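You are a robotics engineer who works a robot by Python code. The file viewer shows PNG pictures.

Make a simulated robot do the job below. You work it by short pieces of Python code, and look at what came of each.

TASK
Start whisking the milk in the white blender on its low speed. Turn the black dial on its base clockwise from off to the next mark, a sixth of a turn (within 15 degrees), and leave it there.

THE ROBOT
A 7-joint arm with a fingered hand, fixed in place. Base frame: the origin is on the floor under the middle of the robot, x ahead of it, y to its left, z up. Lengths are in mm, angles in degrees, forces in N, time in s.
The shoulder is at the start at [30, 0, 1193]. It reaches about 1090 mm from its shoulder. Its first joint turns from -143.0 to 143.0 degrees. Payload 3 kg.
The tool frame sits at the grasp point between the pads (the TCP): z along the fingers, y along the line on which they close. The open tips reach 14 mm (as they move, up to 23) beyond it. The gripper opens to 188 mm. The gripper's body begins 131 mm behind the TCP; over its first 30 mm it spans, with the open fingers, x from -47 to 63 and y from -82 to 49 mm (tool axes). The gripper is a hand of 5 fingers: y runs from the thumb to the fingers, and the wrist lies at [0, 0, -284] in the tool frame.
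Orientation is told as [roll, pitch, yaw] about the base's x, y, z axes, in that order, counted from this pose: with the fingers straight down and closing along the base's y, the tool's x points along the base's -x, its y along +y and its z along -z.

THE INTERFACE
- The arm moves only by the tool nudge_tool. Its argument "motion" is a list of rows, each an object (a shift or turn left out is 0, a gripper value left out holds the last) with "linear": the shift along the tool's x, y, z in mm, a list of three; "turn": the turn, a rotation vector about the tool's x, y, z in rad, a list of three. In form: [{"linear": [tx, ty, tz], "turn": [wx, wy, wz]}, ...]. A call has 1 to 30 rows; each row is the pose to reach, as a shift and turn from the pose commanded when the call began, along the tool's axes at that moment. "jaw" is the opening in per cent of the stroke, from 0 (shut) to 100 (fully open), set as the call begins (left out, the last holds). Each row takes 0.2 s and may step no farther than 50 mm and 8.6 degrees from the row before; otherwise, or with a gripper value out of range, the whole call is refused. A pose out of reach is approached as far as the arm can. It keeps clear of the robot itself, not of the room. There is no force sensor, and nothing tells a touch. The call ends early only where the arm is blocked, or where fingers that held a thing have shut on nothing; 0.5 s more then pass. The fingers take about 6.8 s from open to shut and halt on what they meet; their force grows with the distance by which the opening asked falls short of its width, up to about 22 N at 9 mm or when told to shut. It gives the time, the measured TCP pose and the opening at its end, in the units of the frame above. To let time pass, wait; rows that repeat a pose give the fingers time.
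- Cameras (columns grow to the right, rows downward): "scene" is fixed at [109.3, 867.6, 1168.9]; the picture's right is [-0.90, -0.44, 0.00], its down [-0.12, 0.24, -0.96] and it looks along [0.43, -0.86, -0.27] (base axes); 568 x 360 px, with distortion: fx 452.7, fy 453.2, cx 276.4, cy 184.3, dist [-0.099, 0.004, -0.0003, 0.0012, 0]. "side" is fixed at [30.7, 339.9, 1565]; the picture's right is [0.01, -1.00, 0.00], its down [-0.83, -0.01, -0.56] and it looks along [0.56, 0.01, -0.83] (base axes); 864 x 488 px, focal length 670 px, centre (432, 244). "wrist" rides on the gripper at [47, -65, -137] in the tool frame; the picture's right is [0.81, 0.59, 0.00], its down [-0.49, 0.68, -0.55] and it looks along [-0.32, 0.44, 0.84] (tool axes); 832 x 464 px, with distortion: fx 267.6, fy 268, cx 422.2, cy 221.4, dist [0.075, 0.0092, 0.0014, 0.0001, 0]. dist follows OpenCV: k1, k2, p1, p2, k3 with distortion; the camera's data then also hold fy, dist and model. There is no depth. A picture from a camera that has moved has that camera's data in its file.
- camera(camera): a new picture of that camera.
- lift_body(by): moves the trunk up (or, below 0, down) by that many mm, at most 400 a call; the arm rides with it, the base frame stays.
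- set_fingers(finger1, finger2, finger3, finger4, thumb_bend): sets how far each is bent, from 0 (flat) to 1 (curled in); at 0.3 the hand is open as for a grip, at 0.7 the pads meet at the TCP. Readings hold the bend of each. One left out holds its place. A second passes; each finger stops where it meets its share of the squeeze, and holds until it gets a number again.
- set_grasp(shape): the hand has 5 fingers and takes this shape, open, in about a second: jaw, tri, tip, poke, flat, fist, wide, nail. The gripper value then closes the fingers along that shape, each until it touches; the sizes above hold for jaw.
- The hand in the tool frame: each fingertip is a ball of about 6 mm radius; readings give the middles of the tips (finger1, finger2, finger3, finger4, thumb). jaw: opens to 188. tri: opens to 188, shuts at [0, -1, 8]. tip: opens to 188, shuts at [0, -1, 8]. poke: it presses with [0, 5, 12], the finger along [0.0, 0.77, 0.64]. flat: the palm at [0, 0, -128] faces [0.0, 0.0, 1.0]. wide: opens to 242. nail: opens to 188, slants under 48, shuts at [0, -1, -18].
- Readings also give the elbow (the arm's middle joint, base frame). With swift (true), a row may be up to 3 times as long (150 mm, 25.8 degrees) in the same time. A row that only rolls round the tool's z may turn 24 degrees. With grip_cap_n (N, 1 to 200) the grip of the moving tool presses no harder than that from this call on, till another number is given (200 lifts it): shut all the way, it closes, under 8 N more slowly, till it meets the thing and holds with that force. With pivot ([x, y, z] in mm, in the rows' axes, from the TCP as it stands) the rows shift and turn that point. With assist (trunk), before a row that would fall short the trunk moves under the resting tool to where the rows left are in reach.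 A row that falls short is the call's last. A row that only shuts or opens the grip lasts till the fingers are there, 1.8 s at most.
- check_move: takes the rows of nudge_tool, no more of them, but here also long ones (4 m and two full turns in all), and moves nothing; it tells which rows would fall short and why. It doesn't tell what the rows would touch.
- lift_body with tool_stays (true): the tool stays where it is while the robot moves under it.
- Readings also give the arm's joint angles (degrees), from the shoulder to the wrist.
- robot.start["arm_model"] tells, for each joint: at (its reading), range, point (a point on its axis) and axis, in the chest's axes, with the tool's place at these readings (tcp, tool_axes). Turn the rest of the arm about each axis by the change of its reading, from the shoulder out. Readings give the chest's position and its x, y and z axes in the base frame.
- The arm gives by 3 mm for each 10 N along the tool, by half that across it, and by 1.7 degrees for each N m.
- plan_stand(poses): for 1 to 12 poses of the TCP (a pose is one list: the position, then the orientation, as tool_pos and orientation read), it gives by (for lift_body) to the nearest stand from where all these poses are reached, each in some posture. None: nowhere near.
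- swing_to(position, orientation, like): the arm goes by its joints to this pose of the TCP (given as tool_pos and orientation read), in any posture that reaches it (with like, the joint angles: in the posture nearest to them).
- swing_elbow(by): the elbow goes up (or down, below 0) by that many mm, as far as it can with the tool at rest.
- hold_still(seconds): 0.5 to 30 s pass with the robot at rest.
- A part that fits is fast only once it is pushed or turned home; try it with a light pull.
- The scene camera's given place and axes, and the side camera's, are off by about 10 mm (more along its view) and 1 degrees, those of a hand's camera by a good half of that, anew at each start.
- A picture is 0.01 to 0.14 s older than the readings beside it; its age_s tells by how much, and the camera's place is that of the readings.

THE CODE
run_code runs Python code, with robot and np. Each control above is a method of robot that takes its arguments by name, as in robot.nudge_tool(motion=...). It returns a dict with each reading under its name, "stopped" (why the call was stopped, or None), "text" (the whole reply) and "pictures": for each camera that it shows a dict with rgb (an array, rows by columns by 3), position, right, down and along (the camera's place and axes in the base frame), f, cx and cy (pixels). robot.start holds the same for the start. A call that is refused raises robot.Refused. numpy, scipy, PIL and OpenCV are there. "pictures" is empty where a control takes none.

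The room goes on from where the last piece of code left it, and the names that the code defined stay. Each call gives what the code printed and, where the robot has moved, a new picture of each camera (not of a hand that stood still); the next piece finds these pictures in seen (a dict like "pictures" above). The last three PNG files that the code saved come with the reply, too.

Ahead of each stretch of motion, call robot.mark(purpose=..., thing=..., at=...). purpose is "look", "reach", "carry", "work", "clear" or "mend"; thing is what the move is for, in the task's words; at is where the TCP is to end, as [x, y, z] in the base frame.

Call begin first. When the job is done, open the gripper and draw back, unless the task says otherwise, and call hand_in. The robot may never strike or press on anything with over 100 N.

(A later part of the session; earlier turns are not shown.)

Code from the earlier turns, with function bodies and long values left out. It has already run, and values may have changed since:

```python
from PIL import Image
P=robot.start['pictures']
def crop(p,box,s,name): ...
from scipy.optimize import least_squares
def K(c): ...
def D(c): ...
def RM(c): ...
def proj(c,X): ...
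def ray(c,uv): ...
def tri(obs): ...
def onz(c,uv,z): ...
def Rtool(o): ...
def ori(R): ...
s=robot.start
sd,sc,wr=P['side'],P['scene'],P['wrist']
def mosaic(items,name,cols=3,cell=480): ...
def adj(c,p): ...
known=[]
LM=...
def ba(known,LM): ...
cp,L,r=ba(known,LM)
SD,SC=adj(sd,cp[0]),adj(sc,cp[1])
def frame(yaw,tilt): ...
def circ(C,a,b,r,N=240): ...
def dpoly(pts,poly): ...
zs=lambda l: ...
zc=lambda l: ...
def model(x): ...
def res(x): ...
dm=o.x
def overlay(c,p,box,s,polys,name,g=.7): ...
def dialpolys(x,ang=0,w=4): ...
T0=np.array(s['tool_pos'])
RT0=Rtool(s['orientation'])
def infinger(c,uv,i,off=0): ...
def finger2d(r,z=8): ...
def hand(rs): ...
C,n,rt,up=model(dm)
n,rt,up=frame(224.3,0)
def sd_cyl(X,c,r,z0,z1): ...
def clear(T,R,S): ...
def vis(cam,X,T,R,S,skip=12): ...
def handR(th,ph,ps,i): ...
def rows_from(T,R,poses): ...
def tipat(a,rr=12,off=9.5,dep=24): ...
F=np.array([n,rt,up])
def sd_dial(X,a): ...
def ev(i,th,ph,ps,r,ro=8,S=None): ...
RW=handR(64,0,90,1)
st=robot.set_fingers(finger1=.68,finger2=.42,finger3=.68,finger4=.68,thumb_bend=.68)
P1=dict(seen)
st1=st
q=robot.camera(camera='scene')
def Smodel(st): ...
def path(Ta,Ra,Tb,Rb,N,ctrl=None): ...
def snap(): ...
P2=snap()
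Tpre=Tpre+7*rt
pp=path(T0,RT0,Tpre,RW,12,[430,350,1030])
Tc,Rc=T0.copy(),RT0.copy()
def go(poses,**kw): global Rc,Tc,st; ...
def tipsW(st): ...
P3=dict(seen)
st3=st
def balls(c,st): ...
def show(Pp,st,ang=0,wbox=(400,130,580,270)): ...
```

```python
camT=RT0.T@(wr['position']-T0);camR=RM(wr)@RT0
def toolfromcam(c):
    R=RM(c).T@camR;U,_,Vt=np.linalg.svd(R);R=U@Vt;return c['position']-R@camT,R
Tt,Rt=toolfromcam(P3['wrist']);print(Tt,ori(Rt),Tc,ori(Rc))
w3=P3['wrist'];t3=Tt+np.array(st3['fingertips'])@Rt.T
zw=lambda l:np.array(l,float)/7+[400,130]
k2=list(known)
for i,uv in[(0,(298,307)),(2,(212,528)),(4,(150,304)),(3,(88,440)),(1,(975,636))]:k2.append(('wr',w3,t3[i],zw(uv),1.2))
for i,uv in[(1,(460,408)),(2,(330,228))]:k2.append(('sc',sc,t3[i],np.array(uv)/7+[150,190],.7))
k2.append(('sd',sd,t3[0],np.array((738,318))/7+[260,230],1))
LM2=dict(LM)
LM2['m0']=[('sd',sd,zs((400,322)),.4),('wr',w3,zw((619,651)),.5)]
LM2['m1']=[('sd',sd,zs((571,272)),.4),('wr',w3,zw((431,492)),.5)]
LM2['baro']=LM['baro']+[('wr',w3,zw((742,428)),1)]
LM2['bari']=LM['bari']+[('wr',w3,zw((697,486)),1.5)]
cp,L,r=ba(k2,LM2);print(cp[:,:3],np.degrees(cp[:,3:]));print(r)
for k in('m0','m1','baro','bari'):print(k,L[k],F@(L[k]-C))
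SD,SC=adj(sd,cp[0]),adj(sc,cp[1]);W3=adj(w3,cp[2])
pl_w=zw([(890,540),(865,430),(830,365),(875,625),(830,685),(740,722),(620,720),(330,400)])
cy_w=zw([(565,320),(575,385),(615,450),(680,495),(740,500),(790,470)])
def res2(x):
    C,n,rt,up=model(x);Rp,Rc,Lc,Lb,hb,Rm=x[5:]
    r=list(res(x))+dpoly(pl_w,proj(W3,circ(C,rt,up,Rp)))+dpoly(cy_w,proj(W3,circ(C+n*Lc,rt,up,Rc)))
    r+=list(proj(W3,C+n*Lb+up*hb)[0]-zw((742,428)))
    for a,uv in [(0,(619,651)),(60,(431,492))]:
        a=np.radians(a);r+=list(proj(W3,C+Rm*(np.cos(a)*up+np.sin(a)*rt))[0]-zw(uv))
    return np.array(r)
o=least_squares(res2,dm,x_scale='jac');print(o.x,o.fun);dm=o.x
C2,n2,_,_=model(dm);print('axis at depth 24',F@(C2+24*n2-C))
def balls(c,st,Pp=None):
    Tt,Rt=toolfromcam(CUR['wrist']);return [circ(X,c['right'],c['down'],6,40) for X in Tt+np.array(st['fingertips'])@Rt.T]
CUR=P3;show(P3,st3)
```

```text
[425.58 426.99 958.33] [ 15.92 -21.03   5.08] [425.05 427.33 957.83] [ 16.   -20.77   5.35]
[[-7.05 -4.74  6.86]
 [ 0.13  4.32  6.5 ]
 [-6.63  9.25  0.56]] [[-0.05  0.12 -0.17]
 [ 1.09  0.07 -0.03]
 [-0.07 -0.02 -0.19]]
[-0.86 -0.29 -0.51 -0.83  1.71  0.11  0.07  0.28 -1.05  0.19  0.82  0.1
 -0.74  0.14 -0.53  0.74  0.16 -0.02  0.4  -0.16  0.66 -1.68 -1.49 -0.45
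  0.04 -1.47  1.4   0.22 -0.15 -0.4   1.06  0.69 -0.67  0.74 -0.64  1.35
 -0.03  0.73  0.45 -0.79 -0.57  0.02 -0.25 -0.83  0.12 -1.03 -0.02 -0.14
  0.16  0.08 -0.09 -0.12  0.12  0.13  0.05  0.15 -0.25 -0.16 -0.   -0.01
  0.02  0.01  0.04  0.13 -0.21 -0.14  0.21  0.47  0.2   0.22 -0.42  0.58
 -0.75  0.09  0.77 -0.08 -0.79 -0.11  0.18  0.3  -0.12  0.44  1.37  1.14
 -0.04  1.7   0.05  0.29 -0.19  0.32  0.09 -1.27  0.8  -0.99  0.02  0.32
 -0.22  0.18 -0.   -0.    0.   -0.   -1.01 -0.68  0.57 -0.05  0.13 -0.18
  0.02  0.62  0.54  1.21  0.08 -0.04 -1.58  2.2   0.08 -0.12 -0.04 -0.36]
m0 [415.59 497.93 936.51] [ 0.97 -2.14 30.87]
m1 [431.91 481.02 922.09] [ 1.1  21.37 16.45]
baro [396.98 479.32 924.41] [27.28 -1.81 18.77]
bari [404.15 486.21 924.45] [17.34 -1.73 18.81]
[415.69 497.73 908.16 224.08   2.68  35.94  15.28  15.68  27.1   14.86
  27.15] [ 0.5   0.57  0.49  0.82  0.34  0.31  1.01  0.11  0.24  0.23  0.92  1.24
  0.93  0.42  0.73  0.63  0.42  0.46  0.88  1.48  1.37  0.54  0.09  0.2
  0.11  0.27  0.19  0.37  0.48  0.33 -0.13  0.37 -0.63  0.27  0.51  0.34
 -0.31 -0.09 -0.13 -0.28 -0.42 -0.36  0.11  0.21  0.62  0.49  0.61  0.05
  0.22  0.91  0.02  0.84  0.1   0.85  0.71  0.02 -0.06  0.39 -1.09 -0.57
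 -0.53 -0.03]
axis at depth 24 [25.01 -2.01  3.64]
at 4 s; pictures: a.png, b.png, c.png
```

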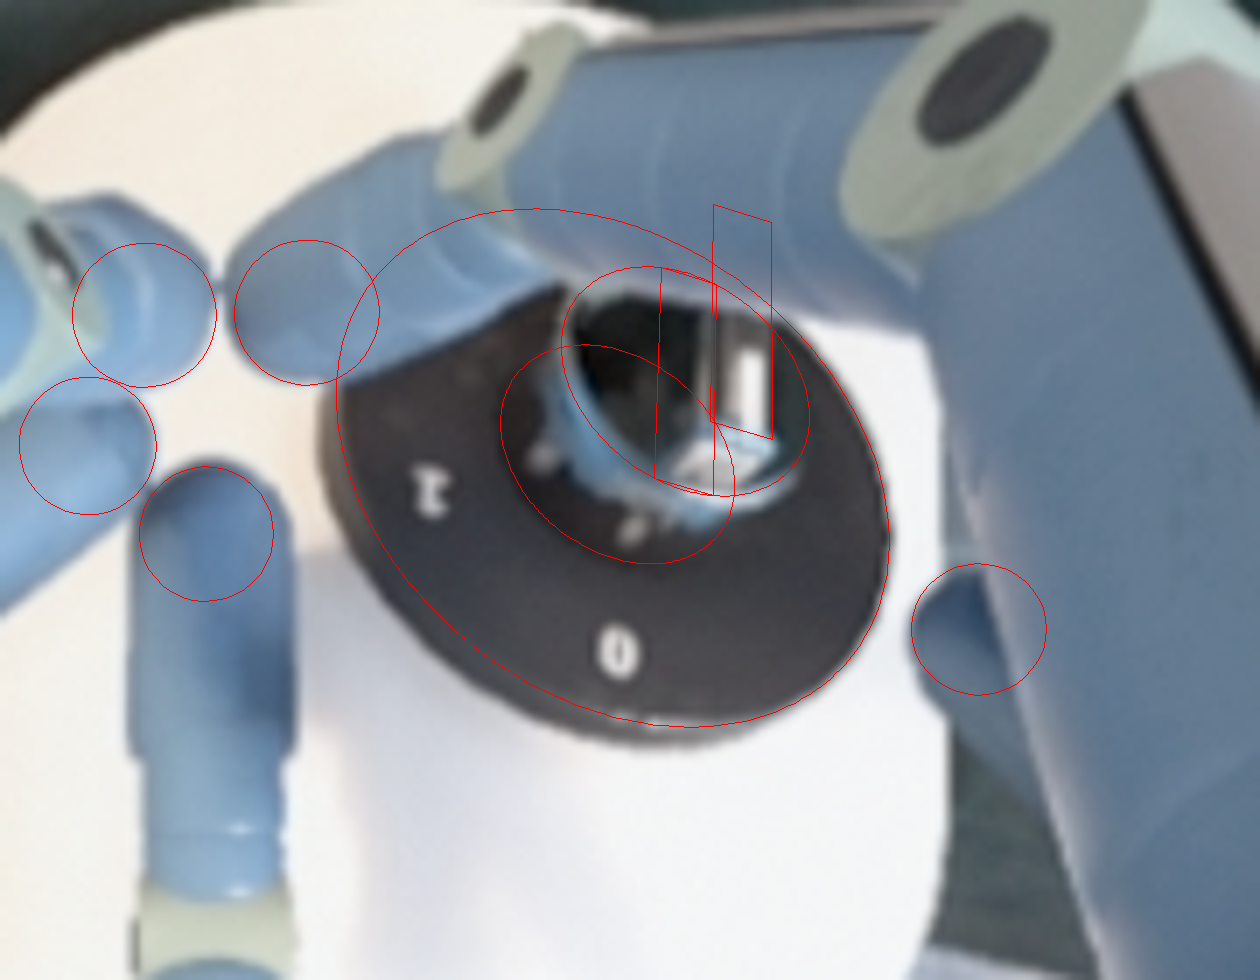

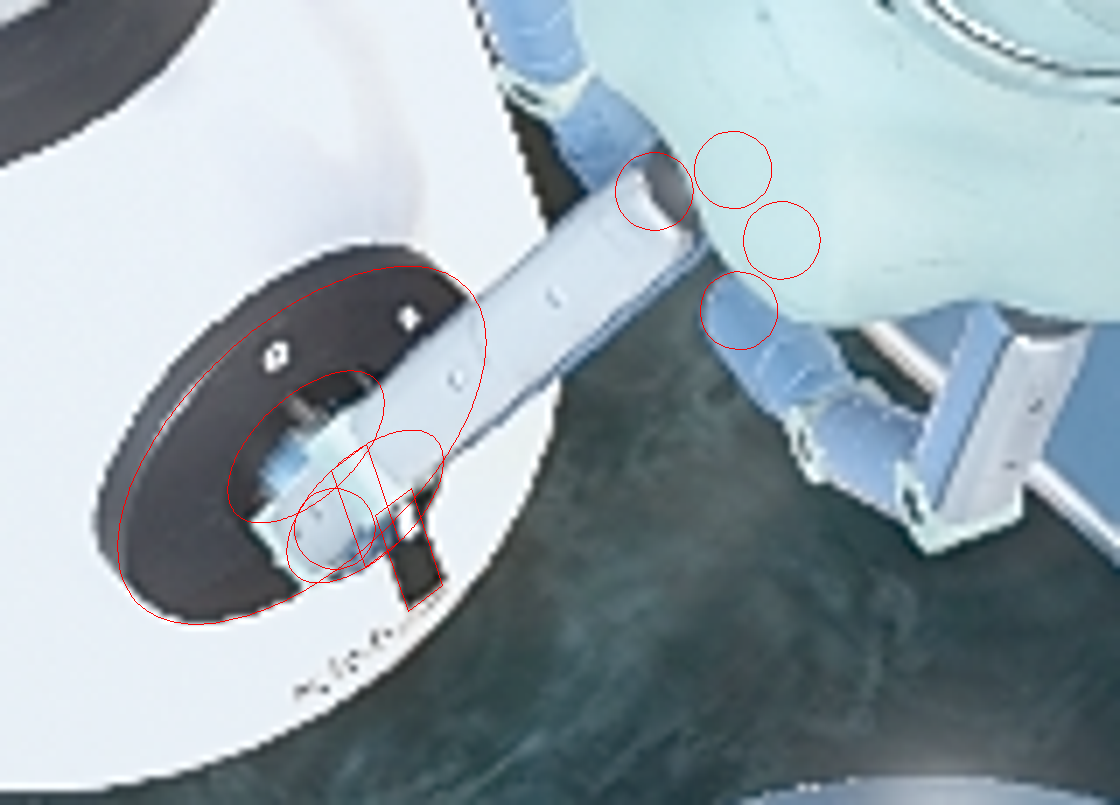

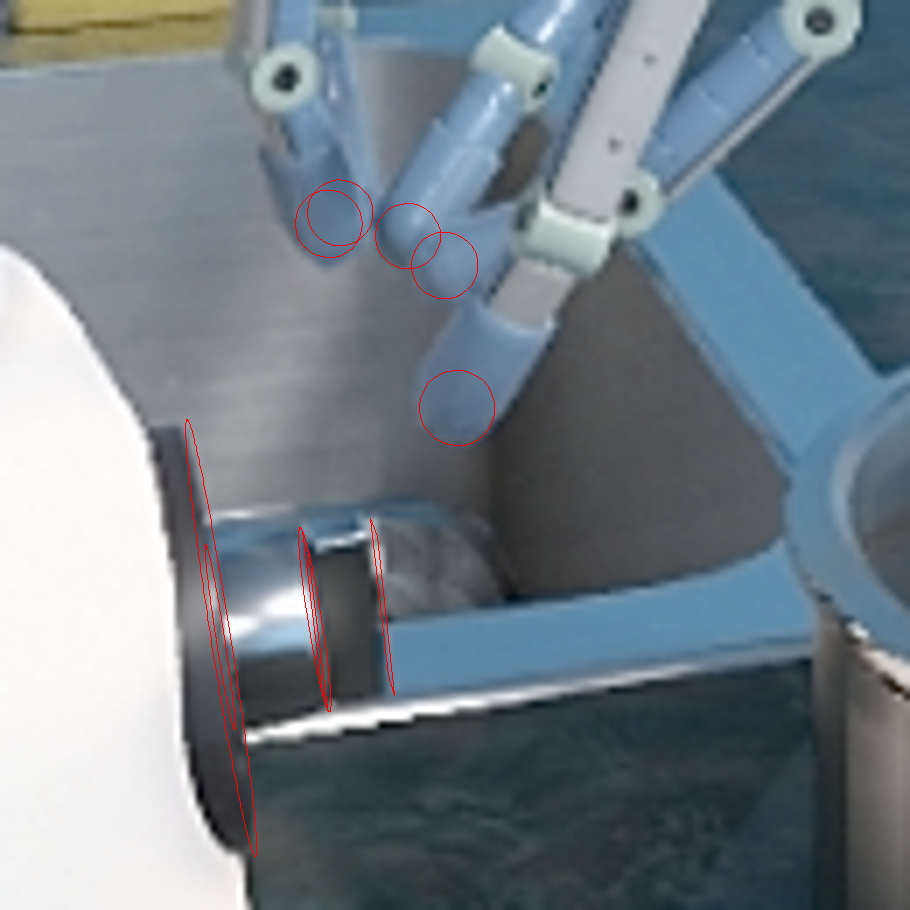

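```python
C=C+.5*n-2*rt+3*up
tl=np.array([43.1,59.3,8.])
def tipat(a,rr=11.5,off=9.5,dep=23.8):
    a=np.radians(a);u=np.cos(a)*up+np.sin(a)*rt;v=np.cos(a)*rt-np.sin(a)*up;return C+dep*n+rr*u-off*v
Tg=tipat(0,off=14.5)-RW@tl
pp=path(Tc,Rc,Tg,RW,5)
S=Smodel(st)
for T,R in pp+[(tipat(65)-RW@tl,RW)]: print(T.round(),clear(T,R,S).round(),(sd_dial(T+S[:,:3]@R.T,0)-S[:,3]).min().round(1))
robot.mark(purpose='reach',thing='black dial on the blender base',at=[float(v) for v in Tg])
go(pp)
CUR=P4=snap();st4=st;show(CUR,st,0,(440,150,620,290));print(toolfromcam(CUR['wrist'])[0]-Tc)
```

```text
[427. 429. 953.] [ 42.  32.  85. 112.] 21.1
[430. 431. 946.] [ 39.  28.  83. 105.] 14.4
[433. 433. 939.] [36. 23. 79. 98.] 8.1
[436. 436. 932.] [34. 18. 77. 91.] 5.3
[438. 437. 927.] [32. 14. 76. 86.] 2.4
[452. 422. 929.] [44. 17. 70. 88.] -3.3
time: 5.7
tool_pos: [438.0, 438.4, 926.8]
orientation: [16.0, -20.9, 5.1]
finger_gap: 0.0
shape: fingers
bend: [0.68, 0.42, 0.68, 0.68, 0.68]
fingertips: [[11.2, -3.3, 7.1], [43.2, 59.3, 7.8], [-7.7, 9.0, 7.1], [-11.3, -3.8, 8.2], [0.0, -10.8, 7.9]]
joint angles: [-45.4, 20.9, -3.2, 24.1, 5.4, -1.7, -51.9]
elbow: [282.3, 289.1, 1403.2]
joints allow a turn about the tool's z of: [190.0, -270.0]
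trunk travel left (down, up): [-301.0, 189.0]
chest position: [0.9, -0.3, 1277.7]
chest axes: [[1.0, 0.0, 0.0001], [0.0, 1.0, 0.0001], [-0.0001, -0.0001, 1.0]]
stopped None err [ 0.44  1.39 -0.54]
tips in dial frame [[ 32.74  54.2    6.94]
 [ 22.34 -15.22  11.01]
 [ 12.52  55.43  16.85]
 [ 16.24  67.89  13.85]
 [ 28.27  66.86   8.28]]
[-0.69 -2.24  0.39]
at 6 s; pictures: scene, wrist, side, a.png, b.png, c.png
```

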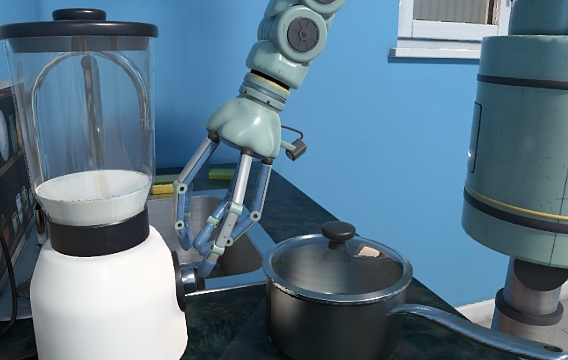

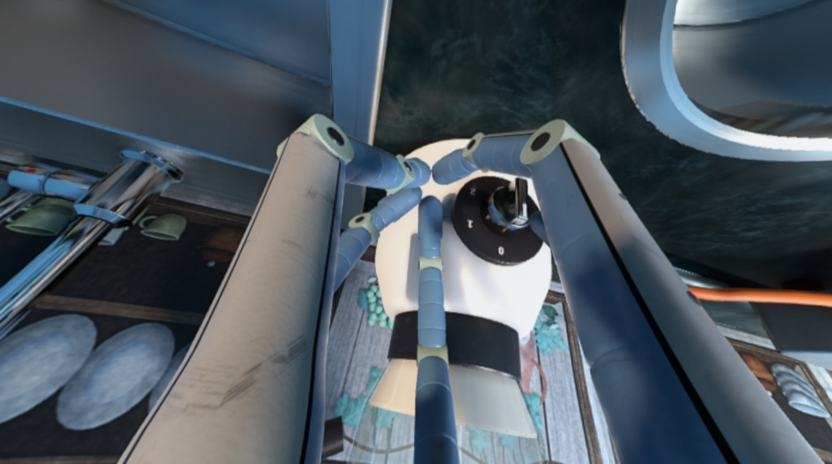

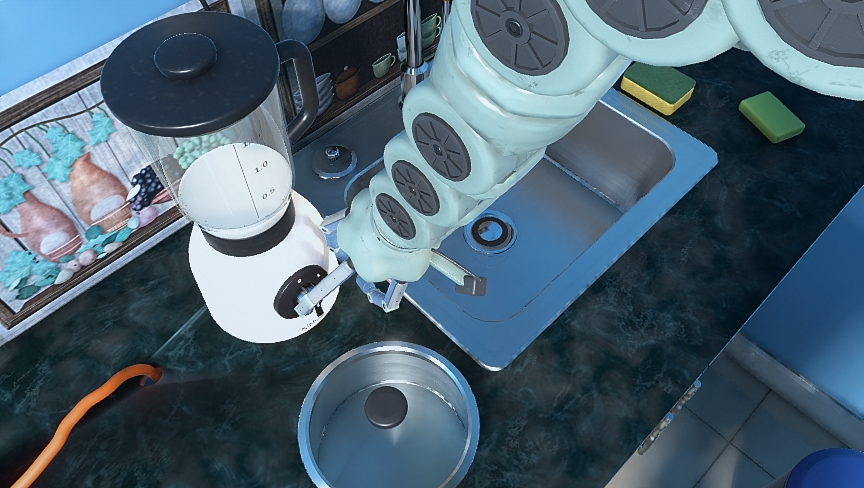

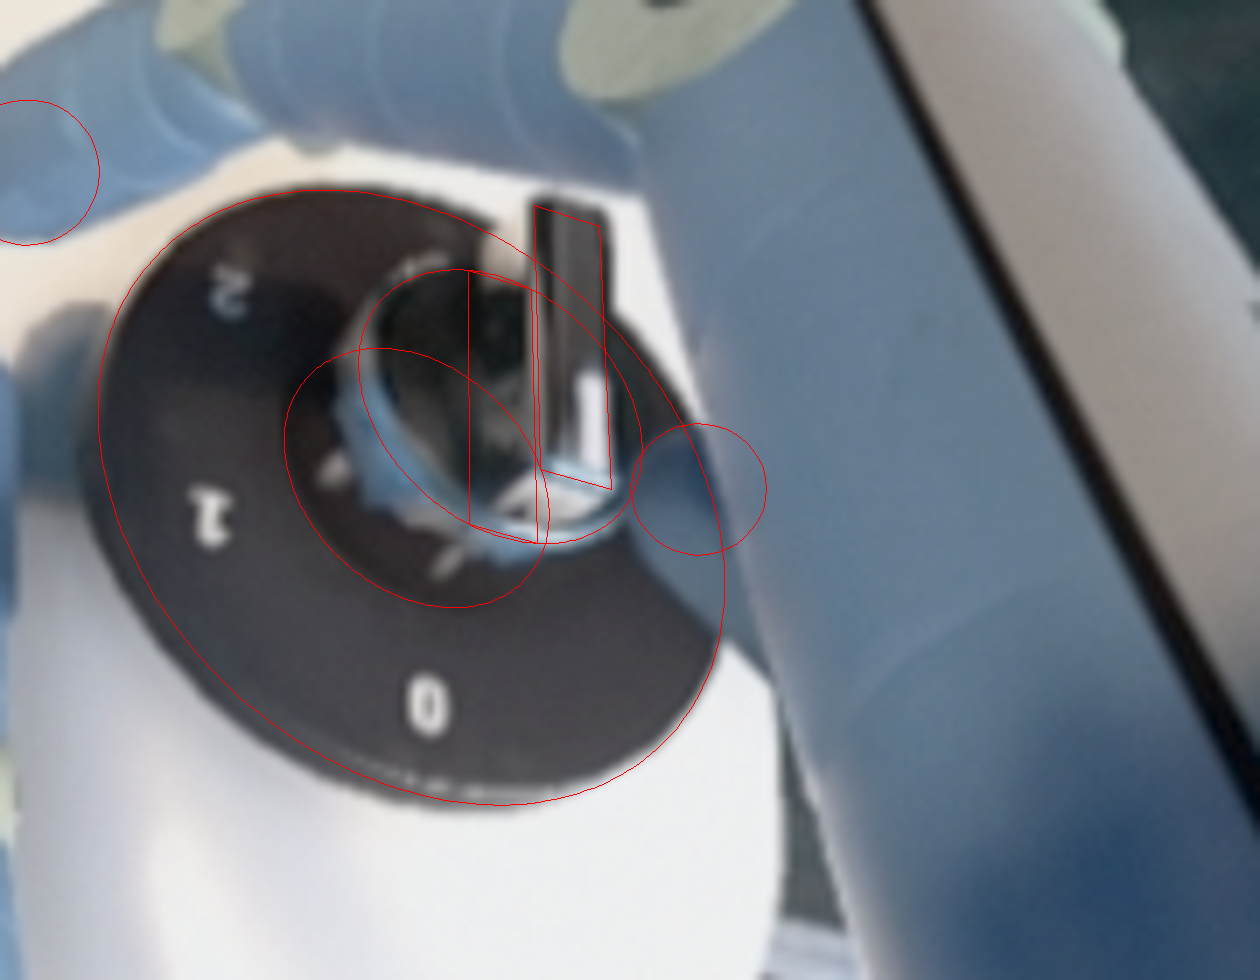

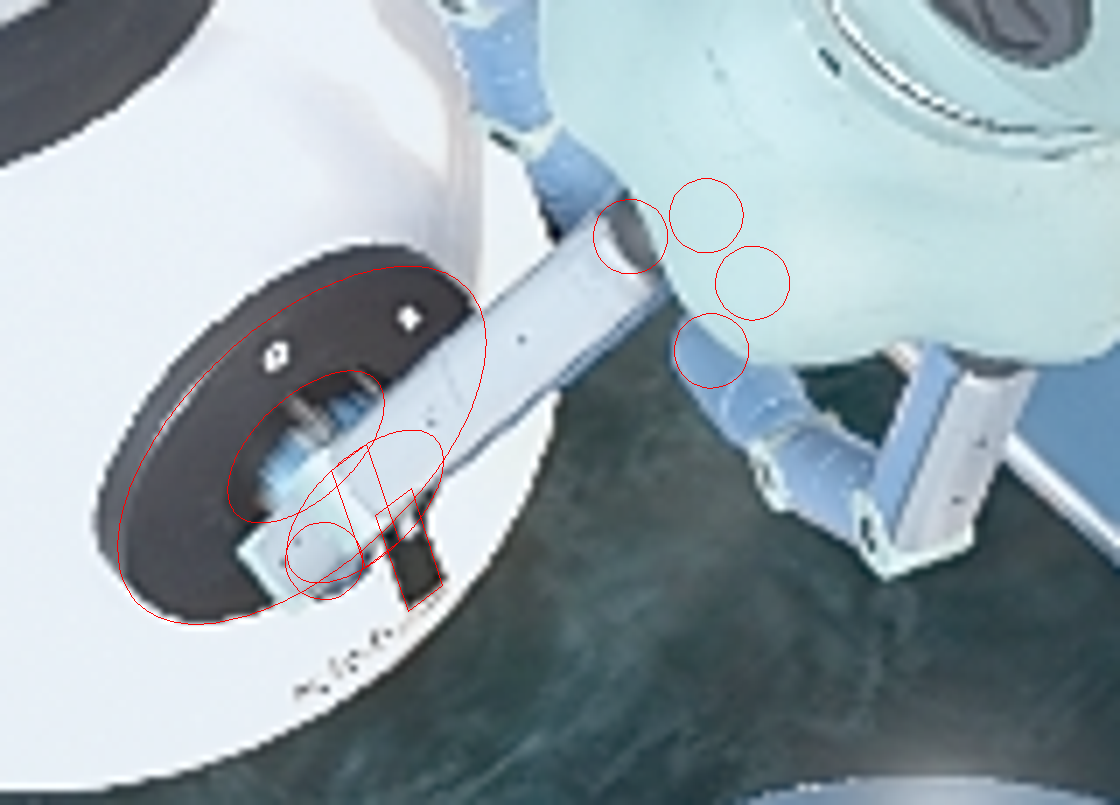

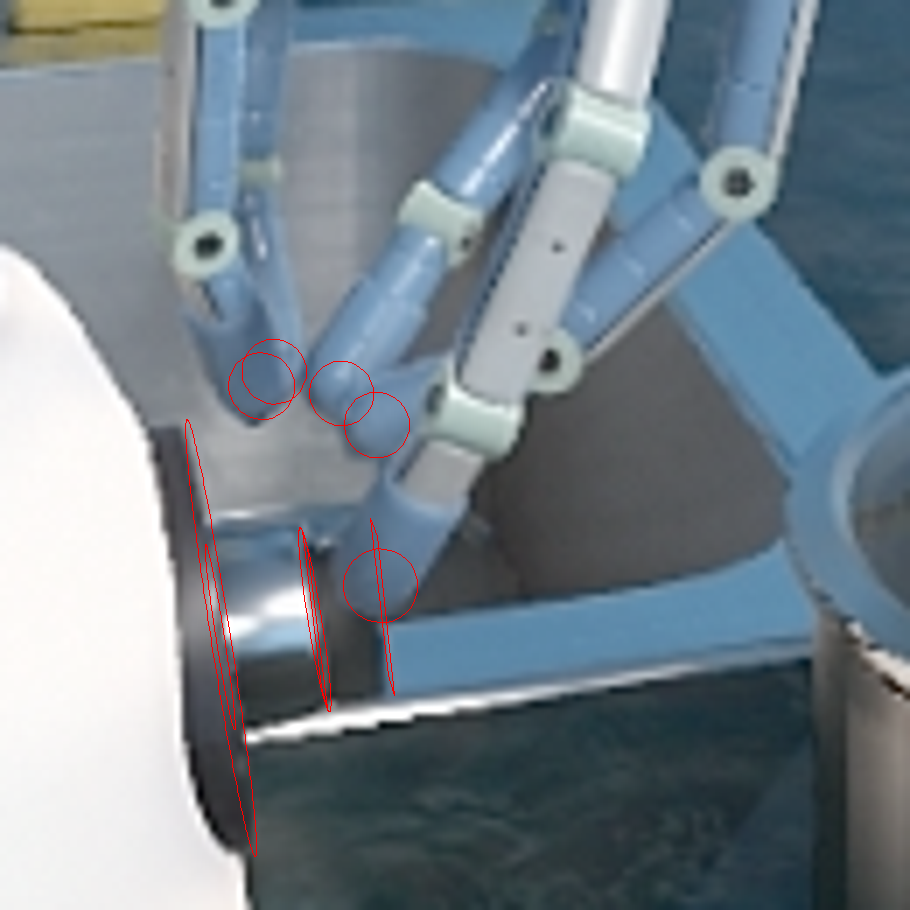

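```python
DEP=22.2
pp=[(tipat(0,off=12,dep=22.6)-RW@tl,RW)]+[(tipat(a,dep=DEP)-RW@tl,RW) for a in np.linspace(0,56,11)]
robot.mark(purpose='work',thing='black dial on the blender base',at=[float(v) for v in pp[-1][0]])
go(pp)
CUR=P5=snap();st5=st;show(CUR,st,60,(440,150,620,290));print(toolfromcam(CUR['wrist'])[0]-Tc)
```

```text
time: 8.5
tool_pos: [451.3, 425.3, 929.3]
orientation: [16.0, -20.9, 5.1]
finger_gap: 0.0
shape: fingers
bend: [0.68, 0.42, 0.68, 0.68, 0.68]
fingertips: [[11.2, -3.3, 7.1], [42.4, 58.1, 6.7], [-7.7, 9.0, 7.1], [-11.3, -3.8, 8.2], [0.0, -10.8, 7.9]]
joint angles: [-44.6, 20.8, -1.2, 24.1, 2.5, -1.6, -53.7]
elbow: [297.3, 272.8, 1402.4]
joints allow a turn about the tool's z of: [210.0, -260.0]
trunk travel left (down, up): [-301.0, 189.0]
chest position: [1.1, -0.4, 1277.7]
chest axes: [[1.0, 0.0, -0.0001], [0.0, 1.0, 0.0001], [0.0001, -0.0001, 1.0]]
stopped None err [-0.48  0.57 -0.84]
tips in dial frame [[32.37 72.86  9.44]
 [22.51  4.88 14.48]
 [12.16 74.09 19.35]
 [15.87 86.55 16.35]
 [27.9  85.53 10.78]]
[-0.39 -0.96  0.95]
at 10 s; pictures: scene, wrist, side, a.png, b.png, c.png
```

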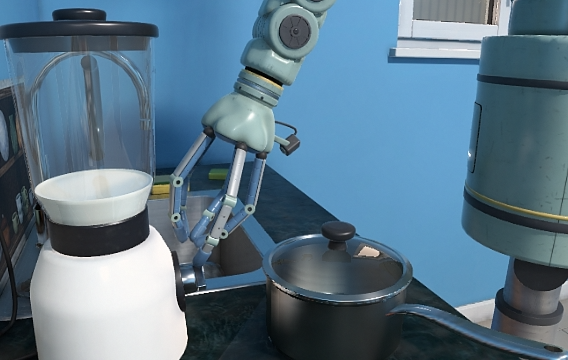

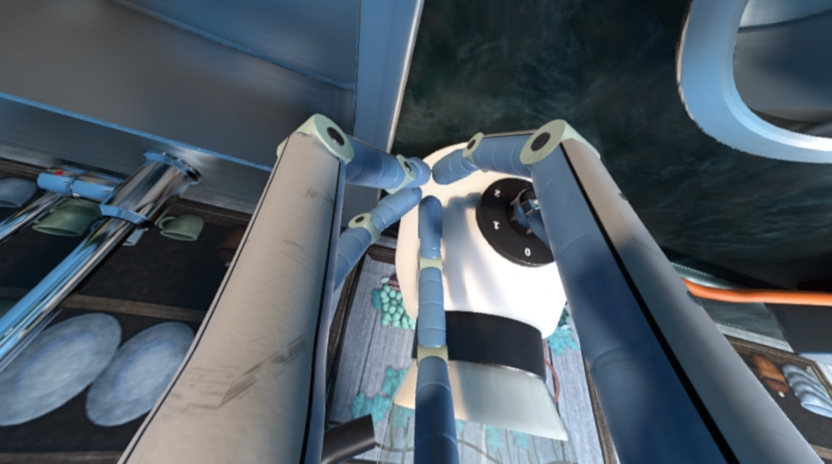

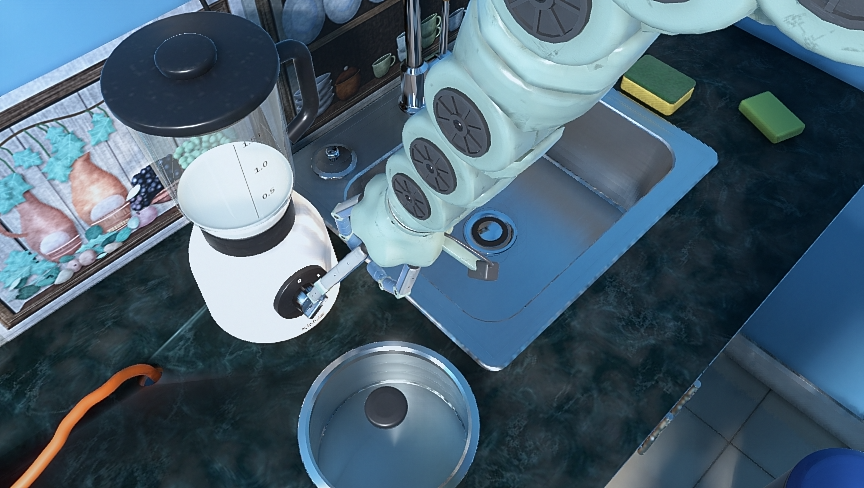

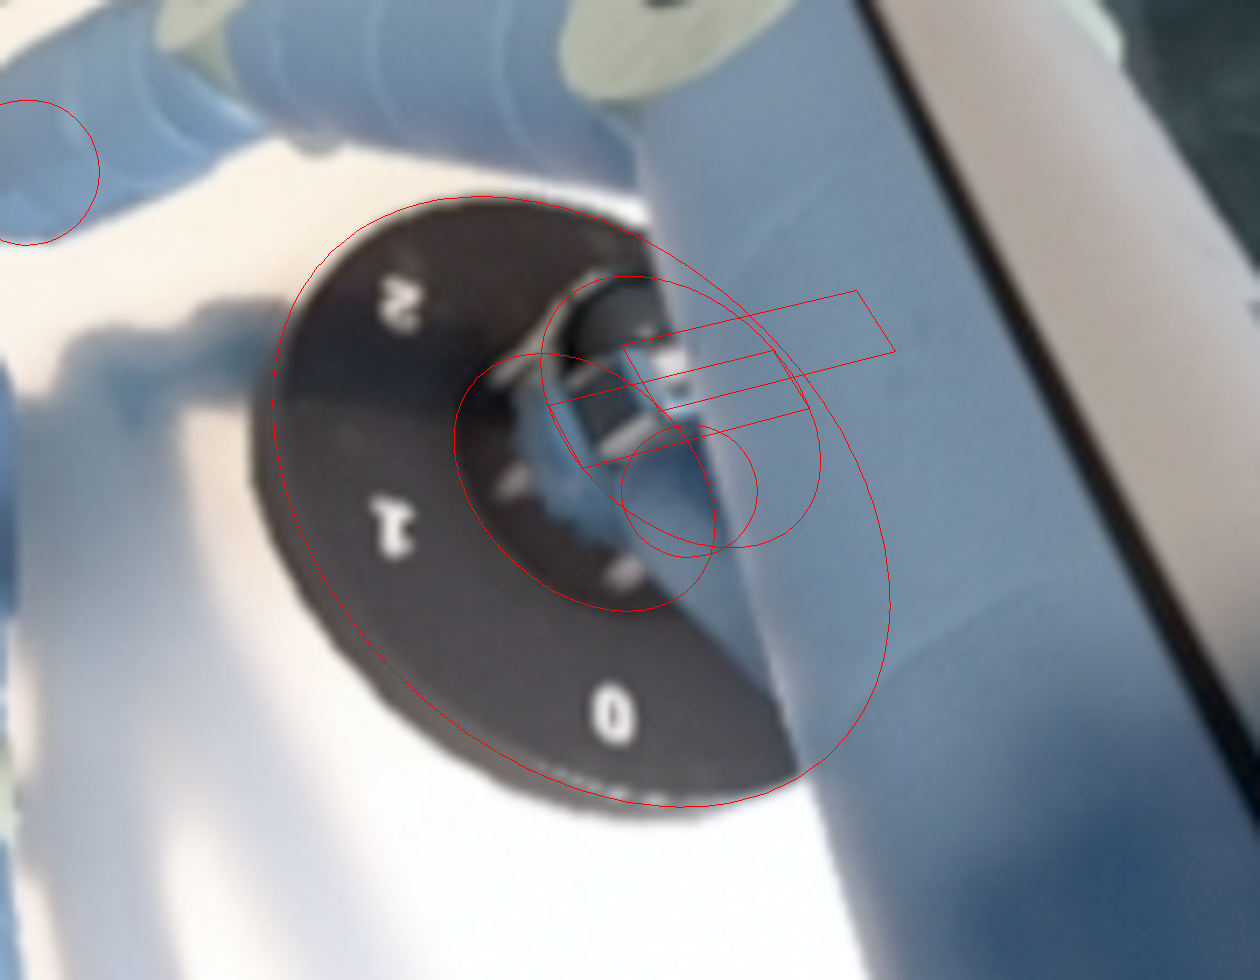

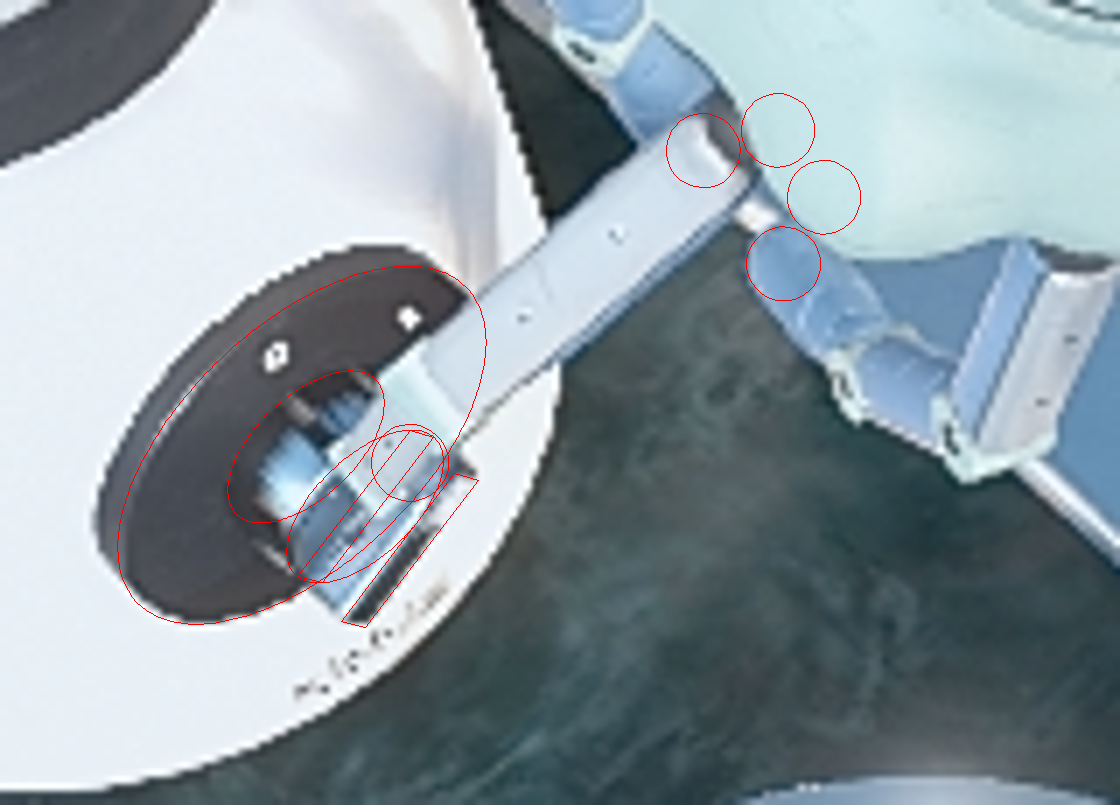

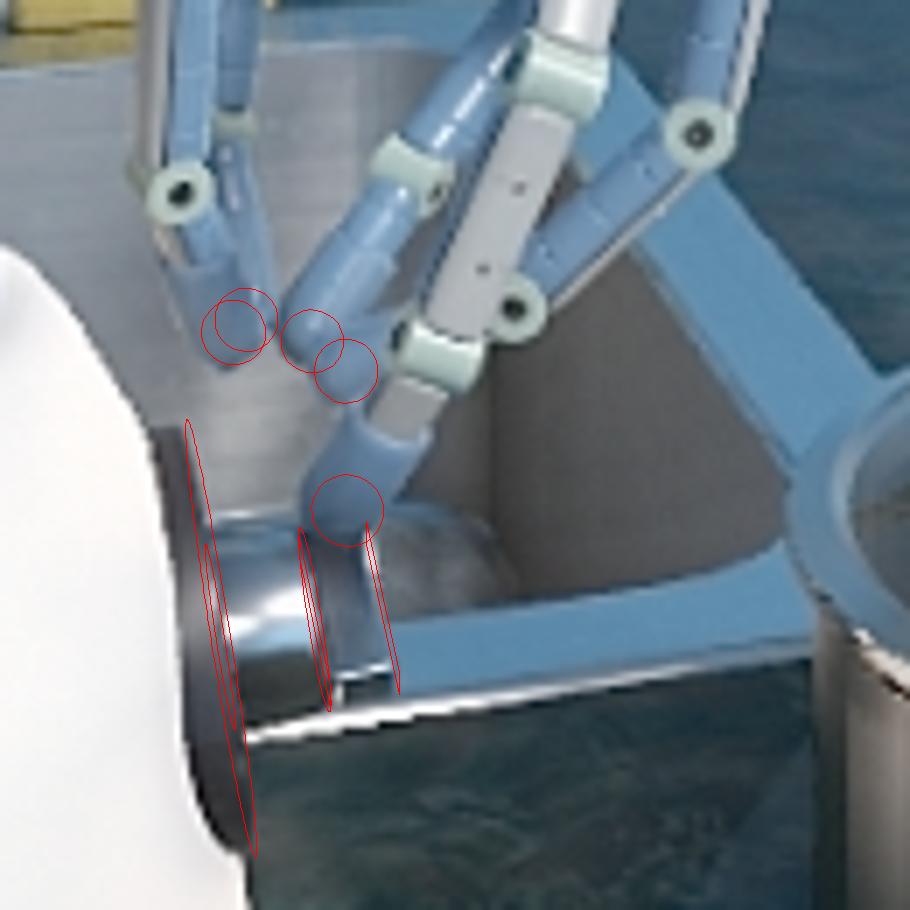

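```python
Te=np.array([425.,335,1040])
pp=path(Tc,Rc,Te,RW,9,Tc+60*up+22*n-12*rt)
S=Smodel(st)
chk=[(clear(T,R,S).min(),(sd_dial(T+S[:,:3]@R.T,60)-S[:,3]).min()) for T,R in pp];print(np.array(chk))
assert np.min(chk)>1
robot.mark(purpose='clear',thing='black dial on the blender base',at=[float(v) for v in Te])
go(pp)
CUR=P6=snap();st6=st
overlay(SD,CUR['side'],(255,245,355,345),9,dialpolys(dm,60,3.5),'a.png')
crop(CUR['side'],(255,245,355,345),9,'b.png')
W=adj(CUR['wrist'],cp[2]);u=proj(W,C)[0].astype(int)
overlay(W,CUR['wrist'],(u[0]-50,u[1]-50,u[0]+50,u[1]+50),9,dialpolys(dm,60,3.5),'c.png')
```

```text
[[ 19.02   6.47]
 [ 24.62  18.75]
 [ 35.88  34.41]
 [ 51.92  50.39]
 [ 66.4   68.81]
 [ 76.4   88.44]
 [ 89.72 107.5 ]
 [ 98.57 124.03]
 [104.67 136.52]]
time: 13.3
tool_pos: [424.2, 335.2, 1039.0]
orientation: [16.1, -20.8, 5.3]
finger_gap: 0.0
shape: fingers
bend: [0.68, 0.42, 0.68, 0.68, 0.68]
fingertips: [[11.2, -3.3, 7.1], [42.4, 58.1, 6.7], [-7.7, 9.0, 7.1], [-11.3, -3.8, 8.2], [0.0, -10.8, 7.9]]
joint angles: [-39.3, 12.0, 1.9, 31.1, -4.3, -2.2, -57.4]
elbow: [275.3, 186.4, 1517.2]
joints allow a turn about the tool's z of: [340.0, -220.0]
trunk travel left (down, up): [-301.0, 189.0]
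chest position: [1.0, -0.1, 1277.6]
chest axes: [[1.0, 0.0, 0.0], [0.0, 1.0, -0.0001], [0.0, 0.0001, 1.0]]
stopped None err [-0.8  0.2 -1. ]
tips in dial frame [[114.72 118.42 119.15]
 [105.13  50.41 124.35]
 [ 94.49 119.59 129.05]
 [ 98.15 132.06 126.02]
 [110.19 131.07 120.46]]
at 15 s; pictures: scene, wrist, side, a.png, b.png, c.png
```

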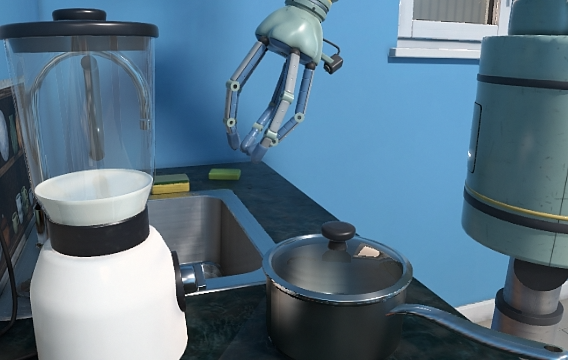

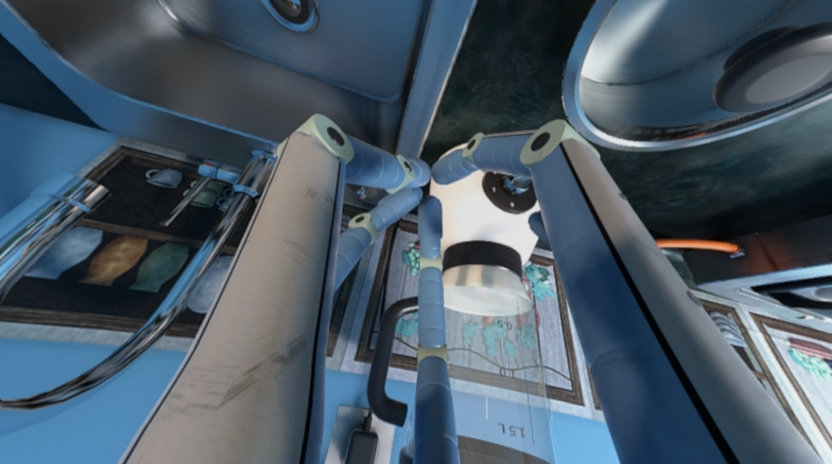

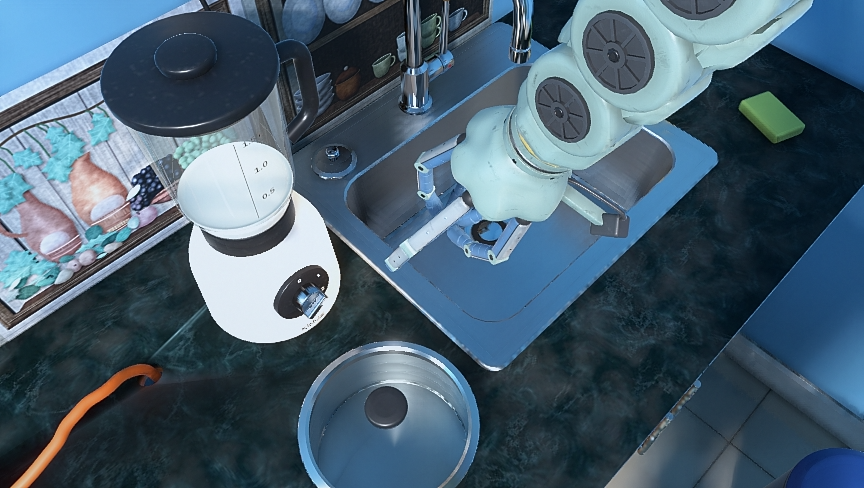

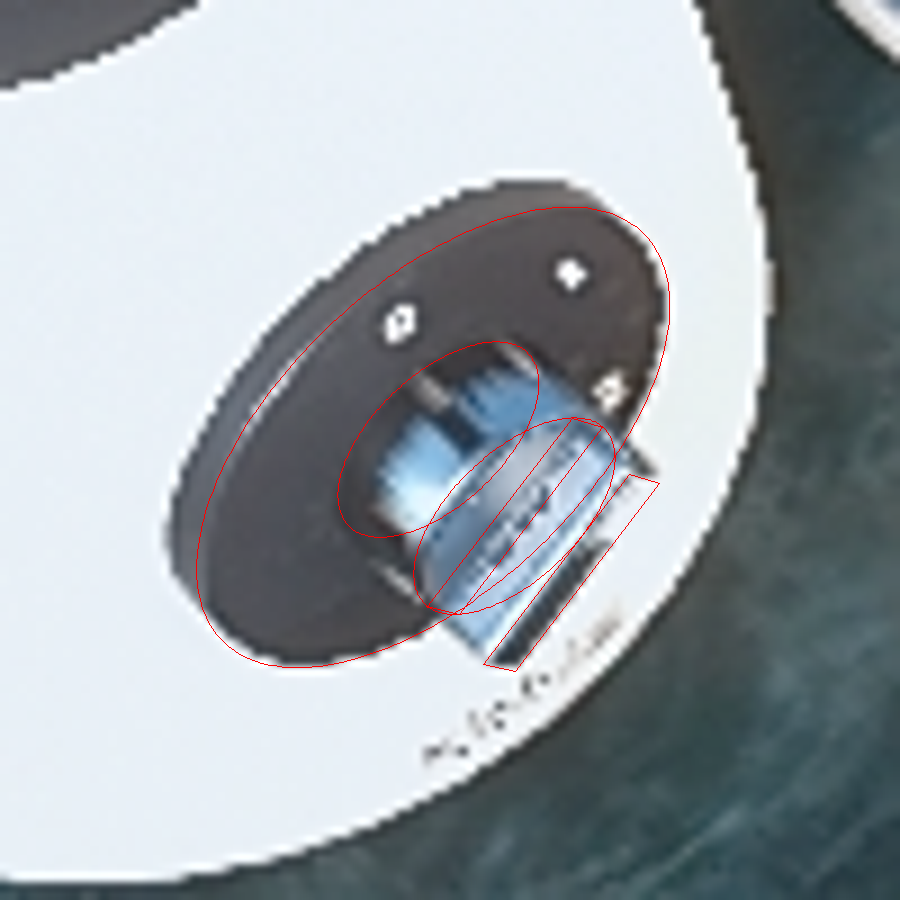

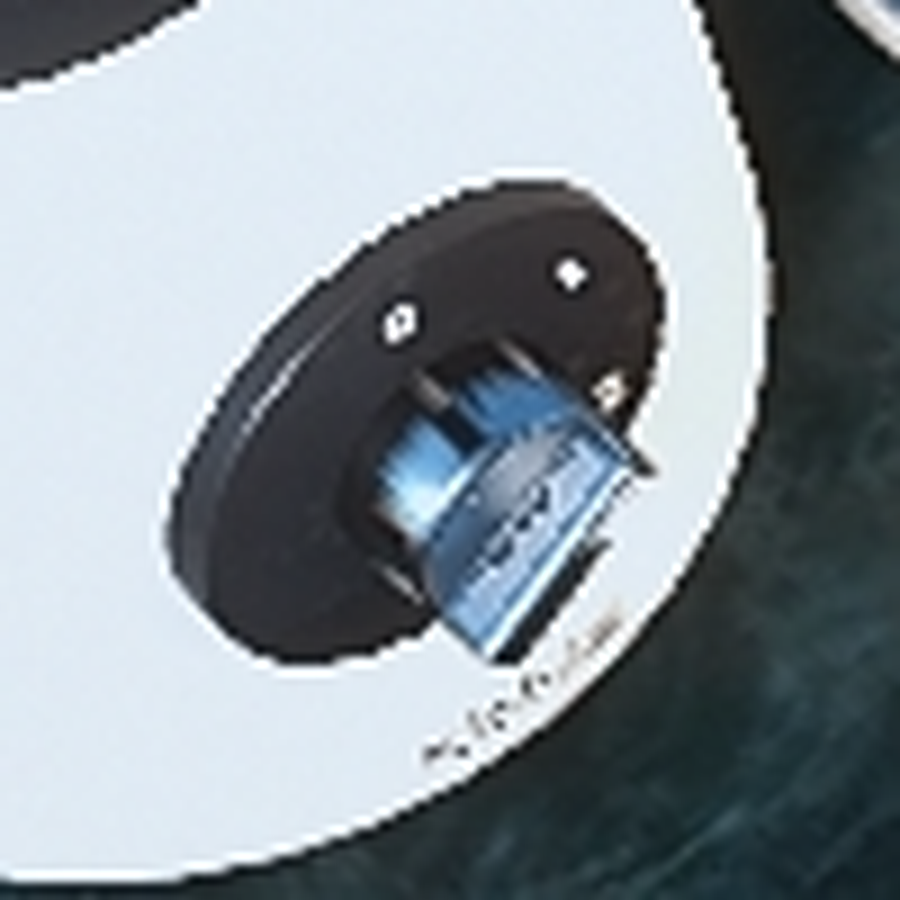

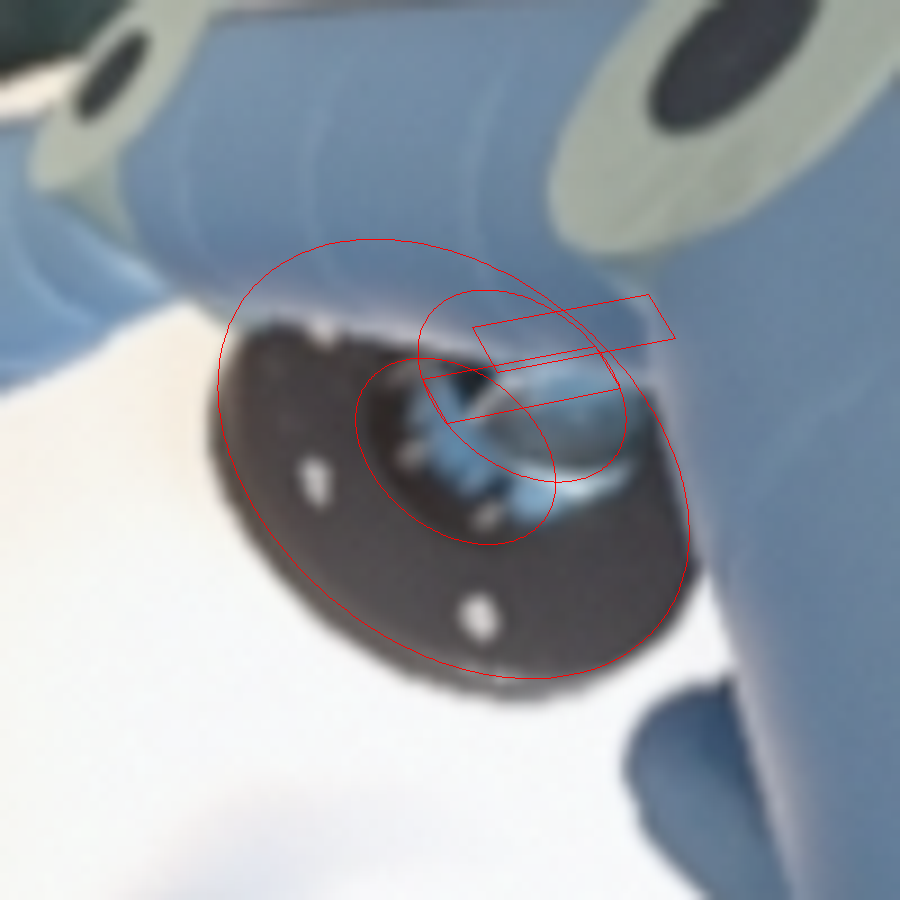

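```python
Te=np.array([440.,295,1060])
pp=path(Tc,Rc,Te,RW,5);So=hand([100]*5)
chk=np.array([clear(T,R,So) for T,R in [(Tc,Rc)]+pp]);print(chk);assert chk.min()>25
robot.mark(purpose='clear',thing='black dial on the blender base',at=[float(v) for v in Te])
go(pp,jaw=100)
CUR=snap()
overlay(SD,CUR['side'],(255,245,355,345),7,dialpolys(dm,60,3.5),'a.png')
```

```text
[[ 71.39  62.26  70.49 162.12]
 [ 76.85  67.78  71.75 165.16]
 [ 85.27  74.21  74.32 169.64]
 [ 95.    82.19  78.07 174.6 ]
 [104.08  90.    82.21 179.08]
 [110.37  95.56  85.39 182.12]]
time: 17.5
tool_pos: [440.2, 295.6, 1058.4]
orientation: [16.1, -20.7, 5.3]
finger_gap: 147.8
shape: jaw
bend: [0.36, 0.36, 0.36, 0.36, 0.39]
fingertips: [[82.3, -26.1, 8.3], [50.4, 70.0, 7.7], [-50.6, 69.8, 8.5], [-81.1, -26.5, 7.3], [0.2, -85.9, 8.1]]
joint angles: [-33.4, 10.5, 3.9, 31.7, -9.2, -1.3, -61.1]
elbow: [285.3, 141.1, 1532.4]
joints allow a turn about the tool's z of: [350.0, -220.0]
trunk travel left (down, up): [-301.0, 189.0]
chest position: [1.0, -0.1, 1277.7]
chest axes: [[1.0, 0.0, 0.0], [0.0, 1.0, 0.0], [0.0, 0.0, 1.0]]
stopped None err [ 0.2  0.6 -1.6]
tips in dial frame [[194.15 134.49 106.44]
 [120.44  75.59 143.18]
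 [ 46.77 135.21 178.11]
 [ 76.01 231.01 164.99]
 [166.15 231.17 120.12]]
at 19 s; pictures: scene, wrist, side, a.png
```

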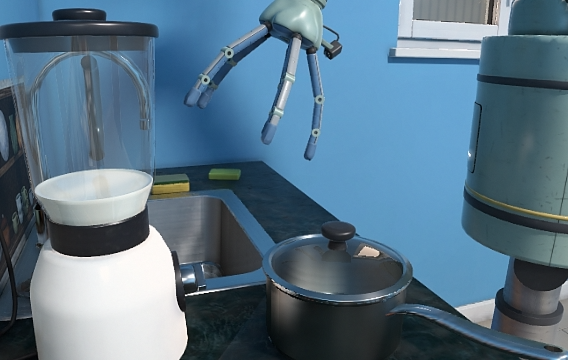

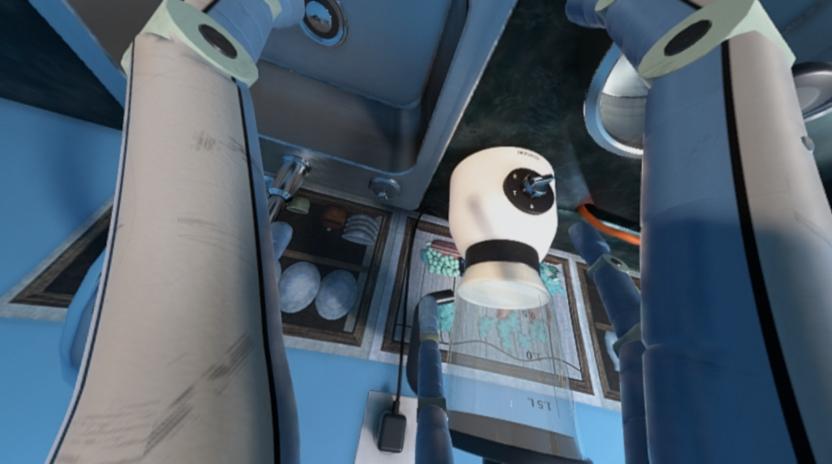

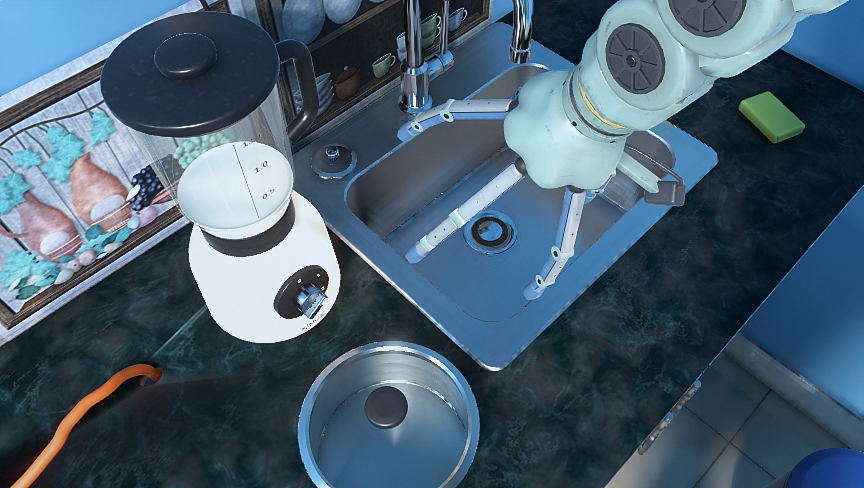

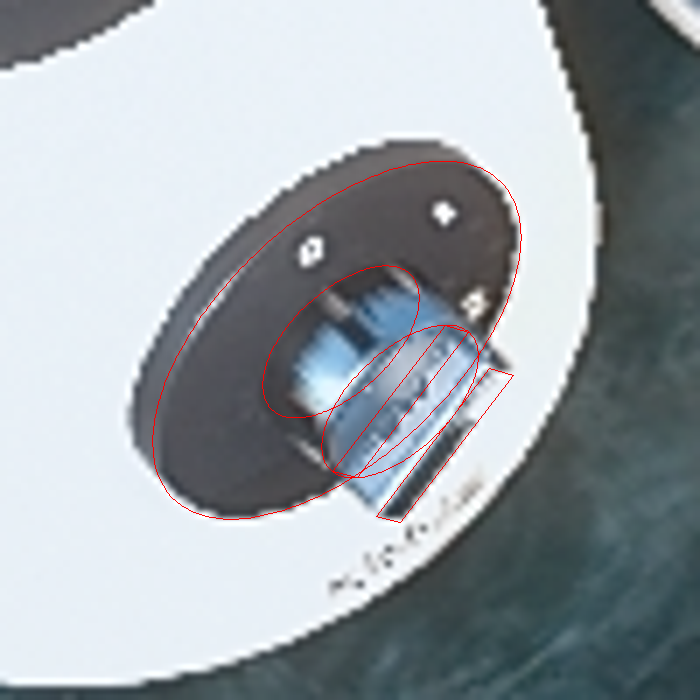

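Request:
hand_in()

```text
Handed in.
```

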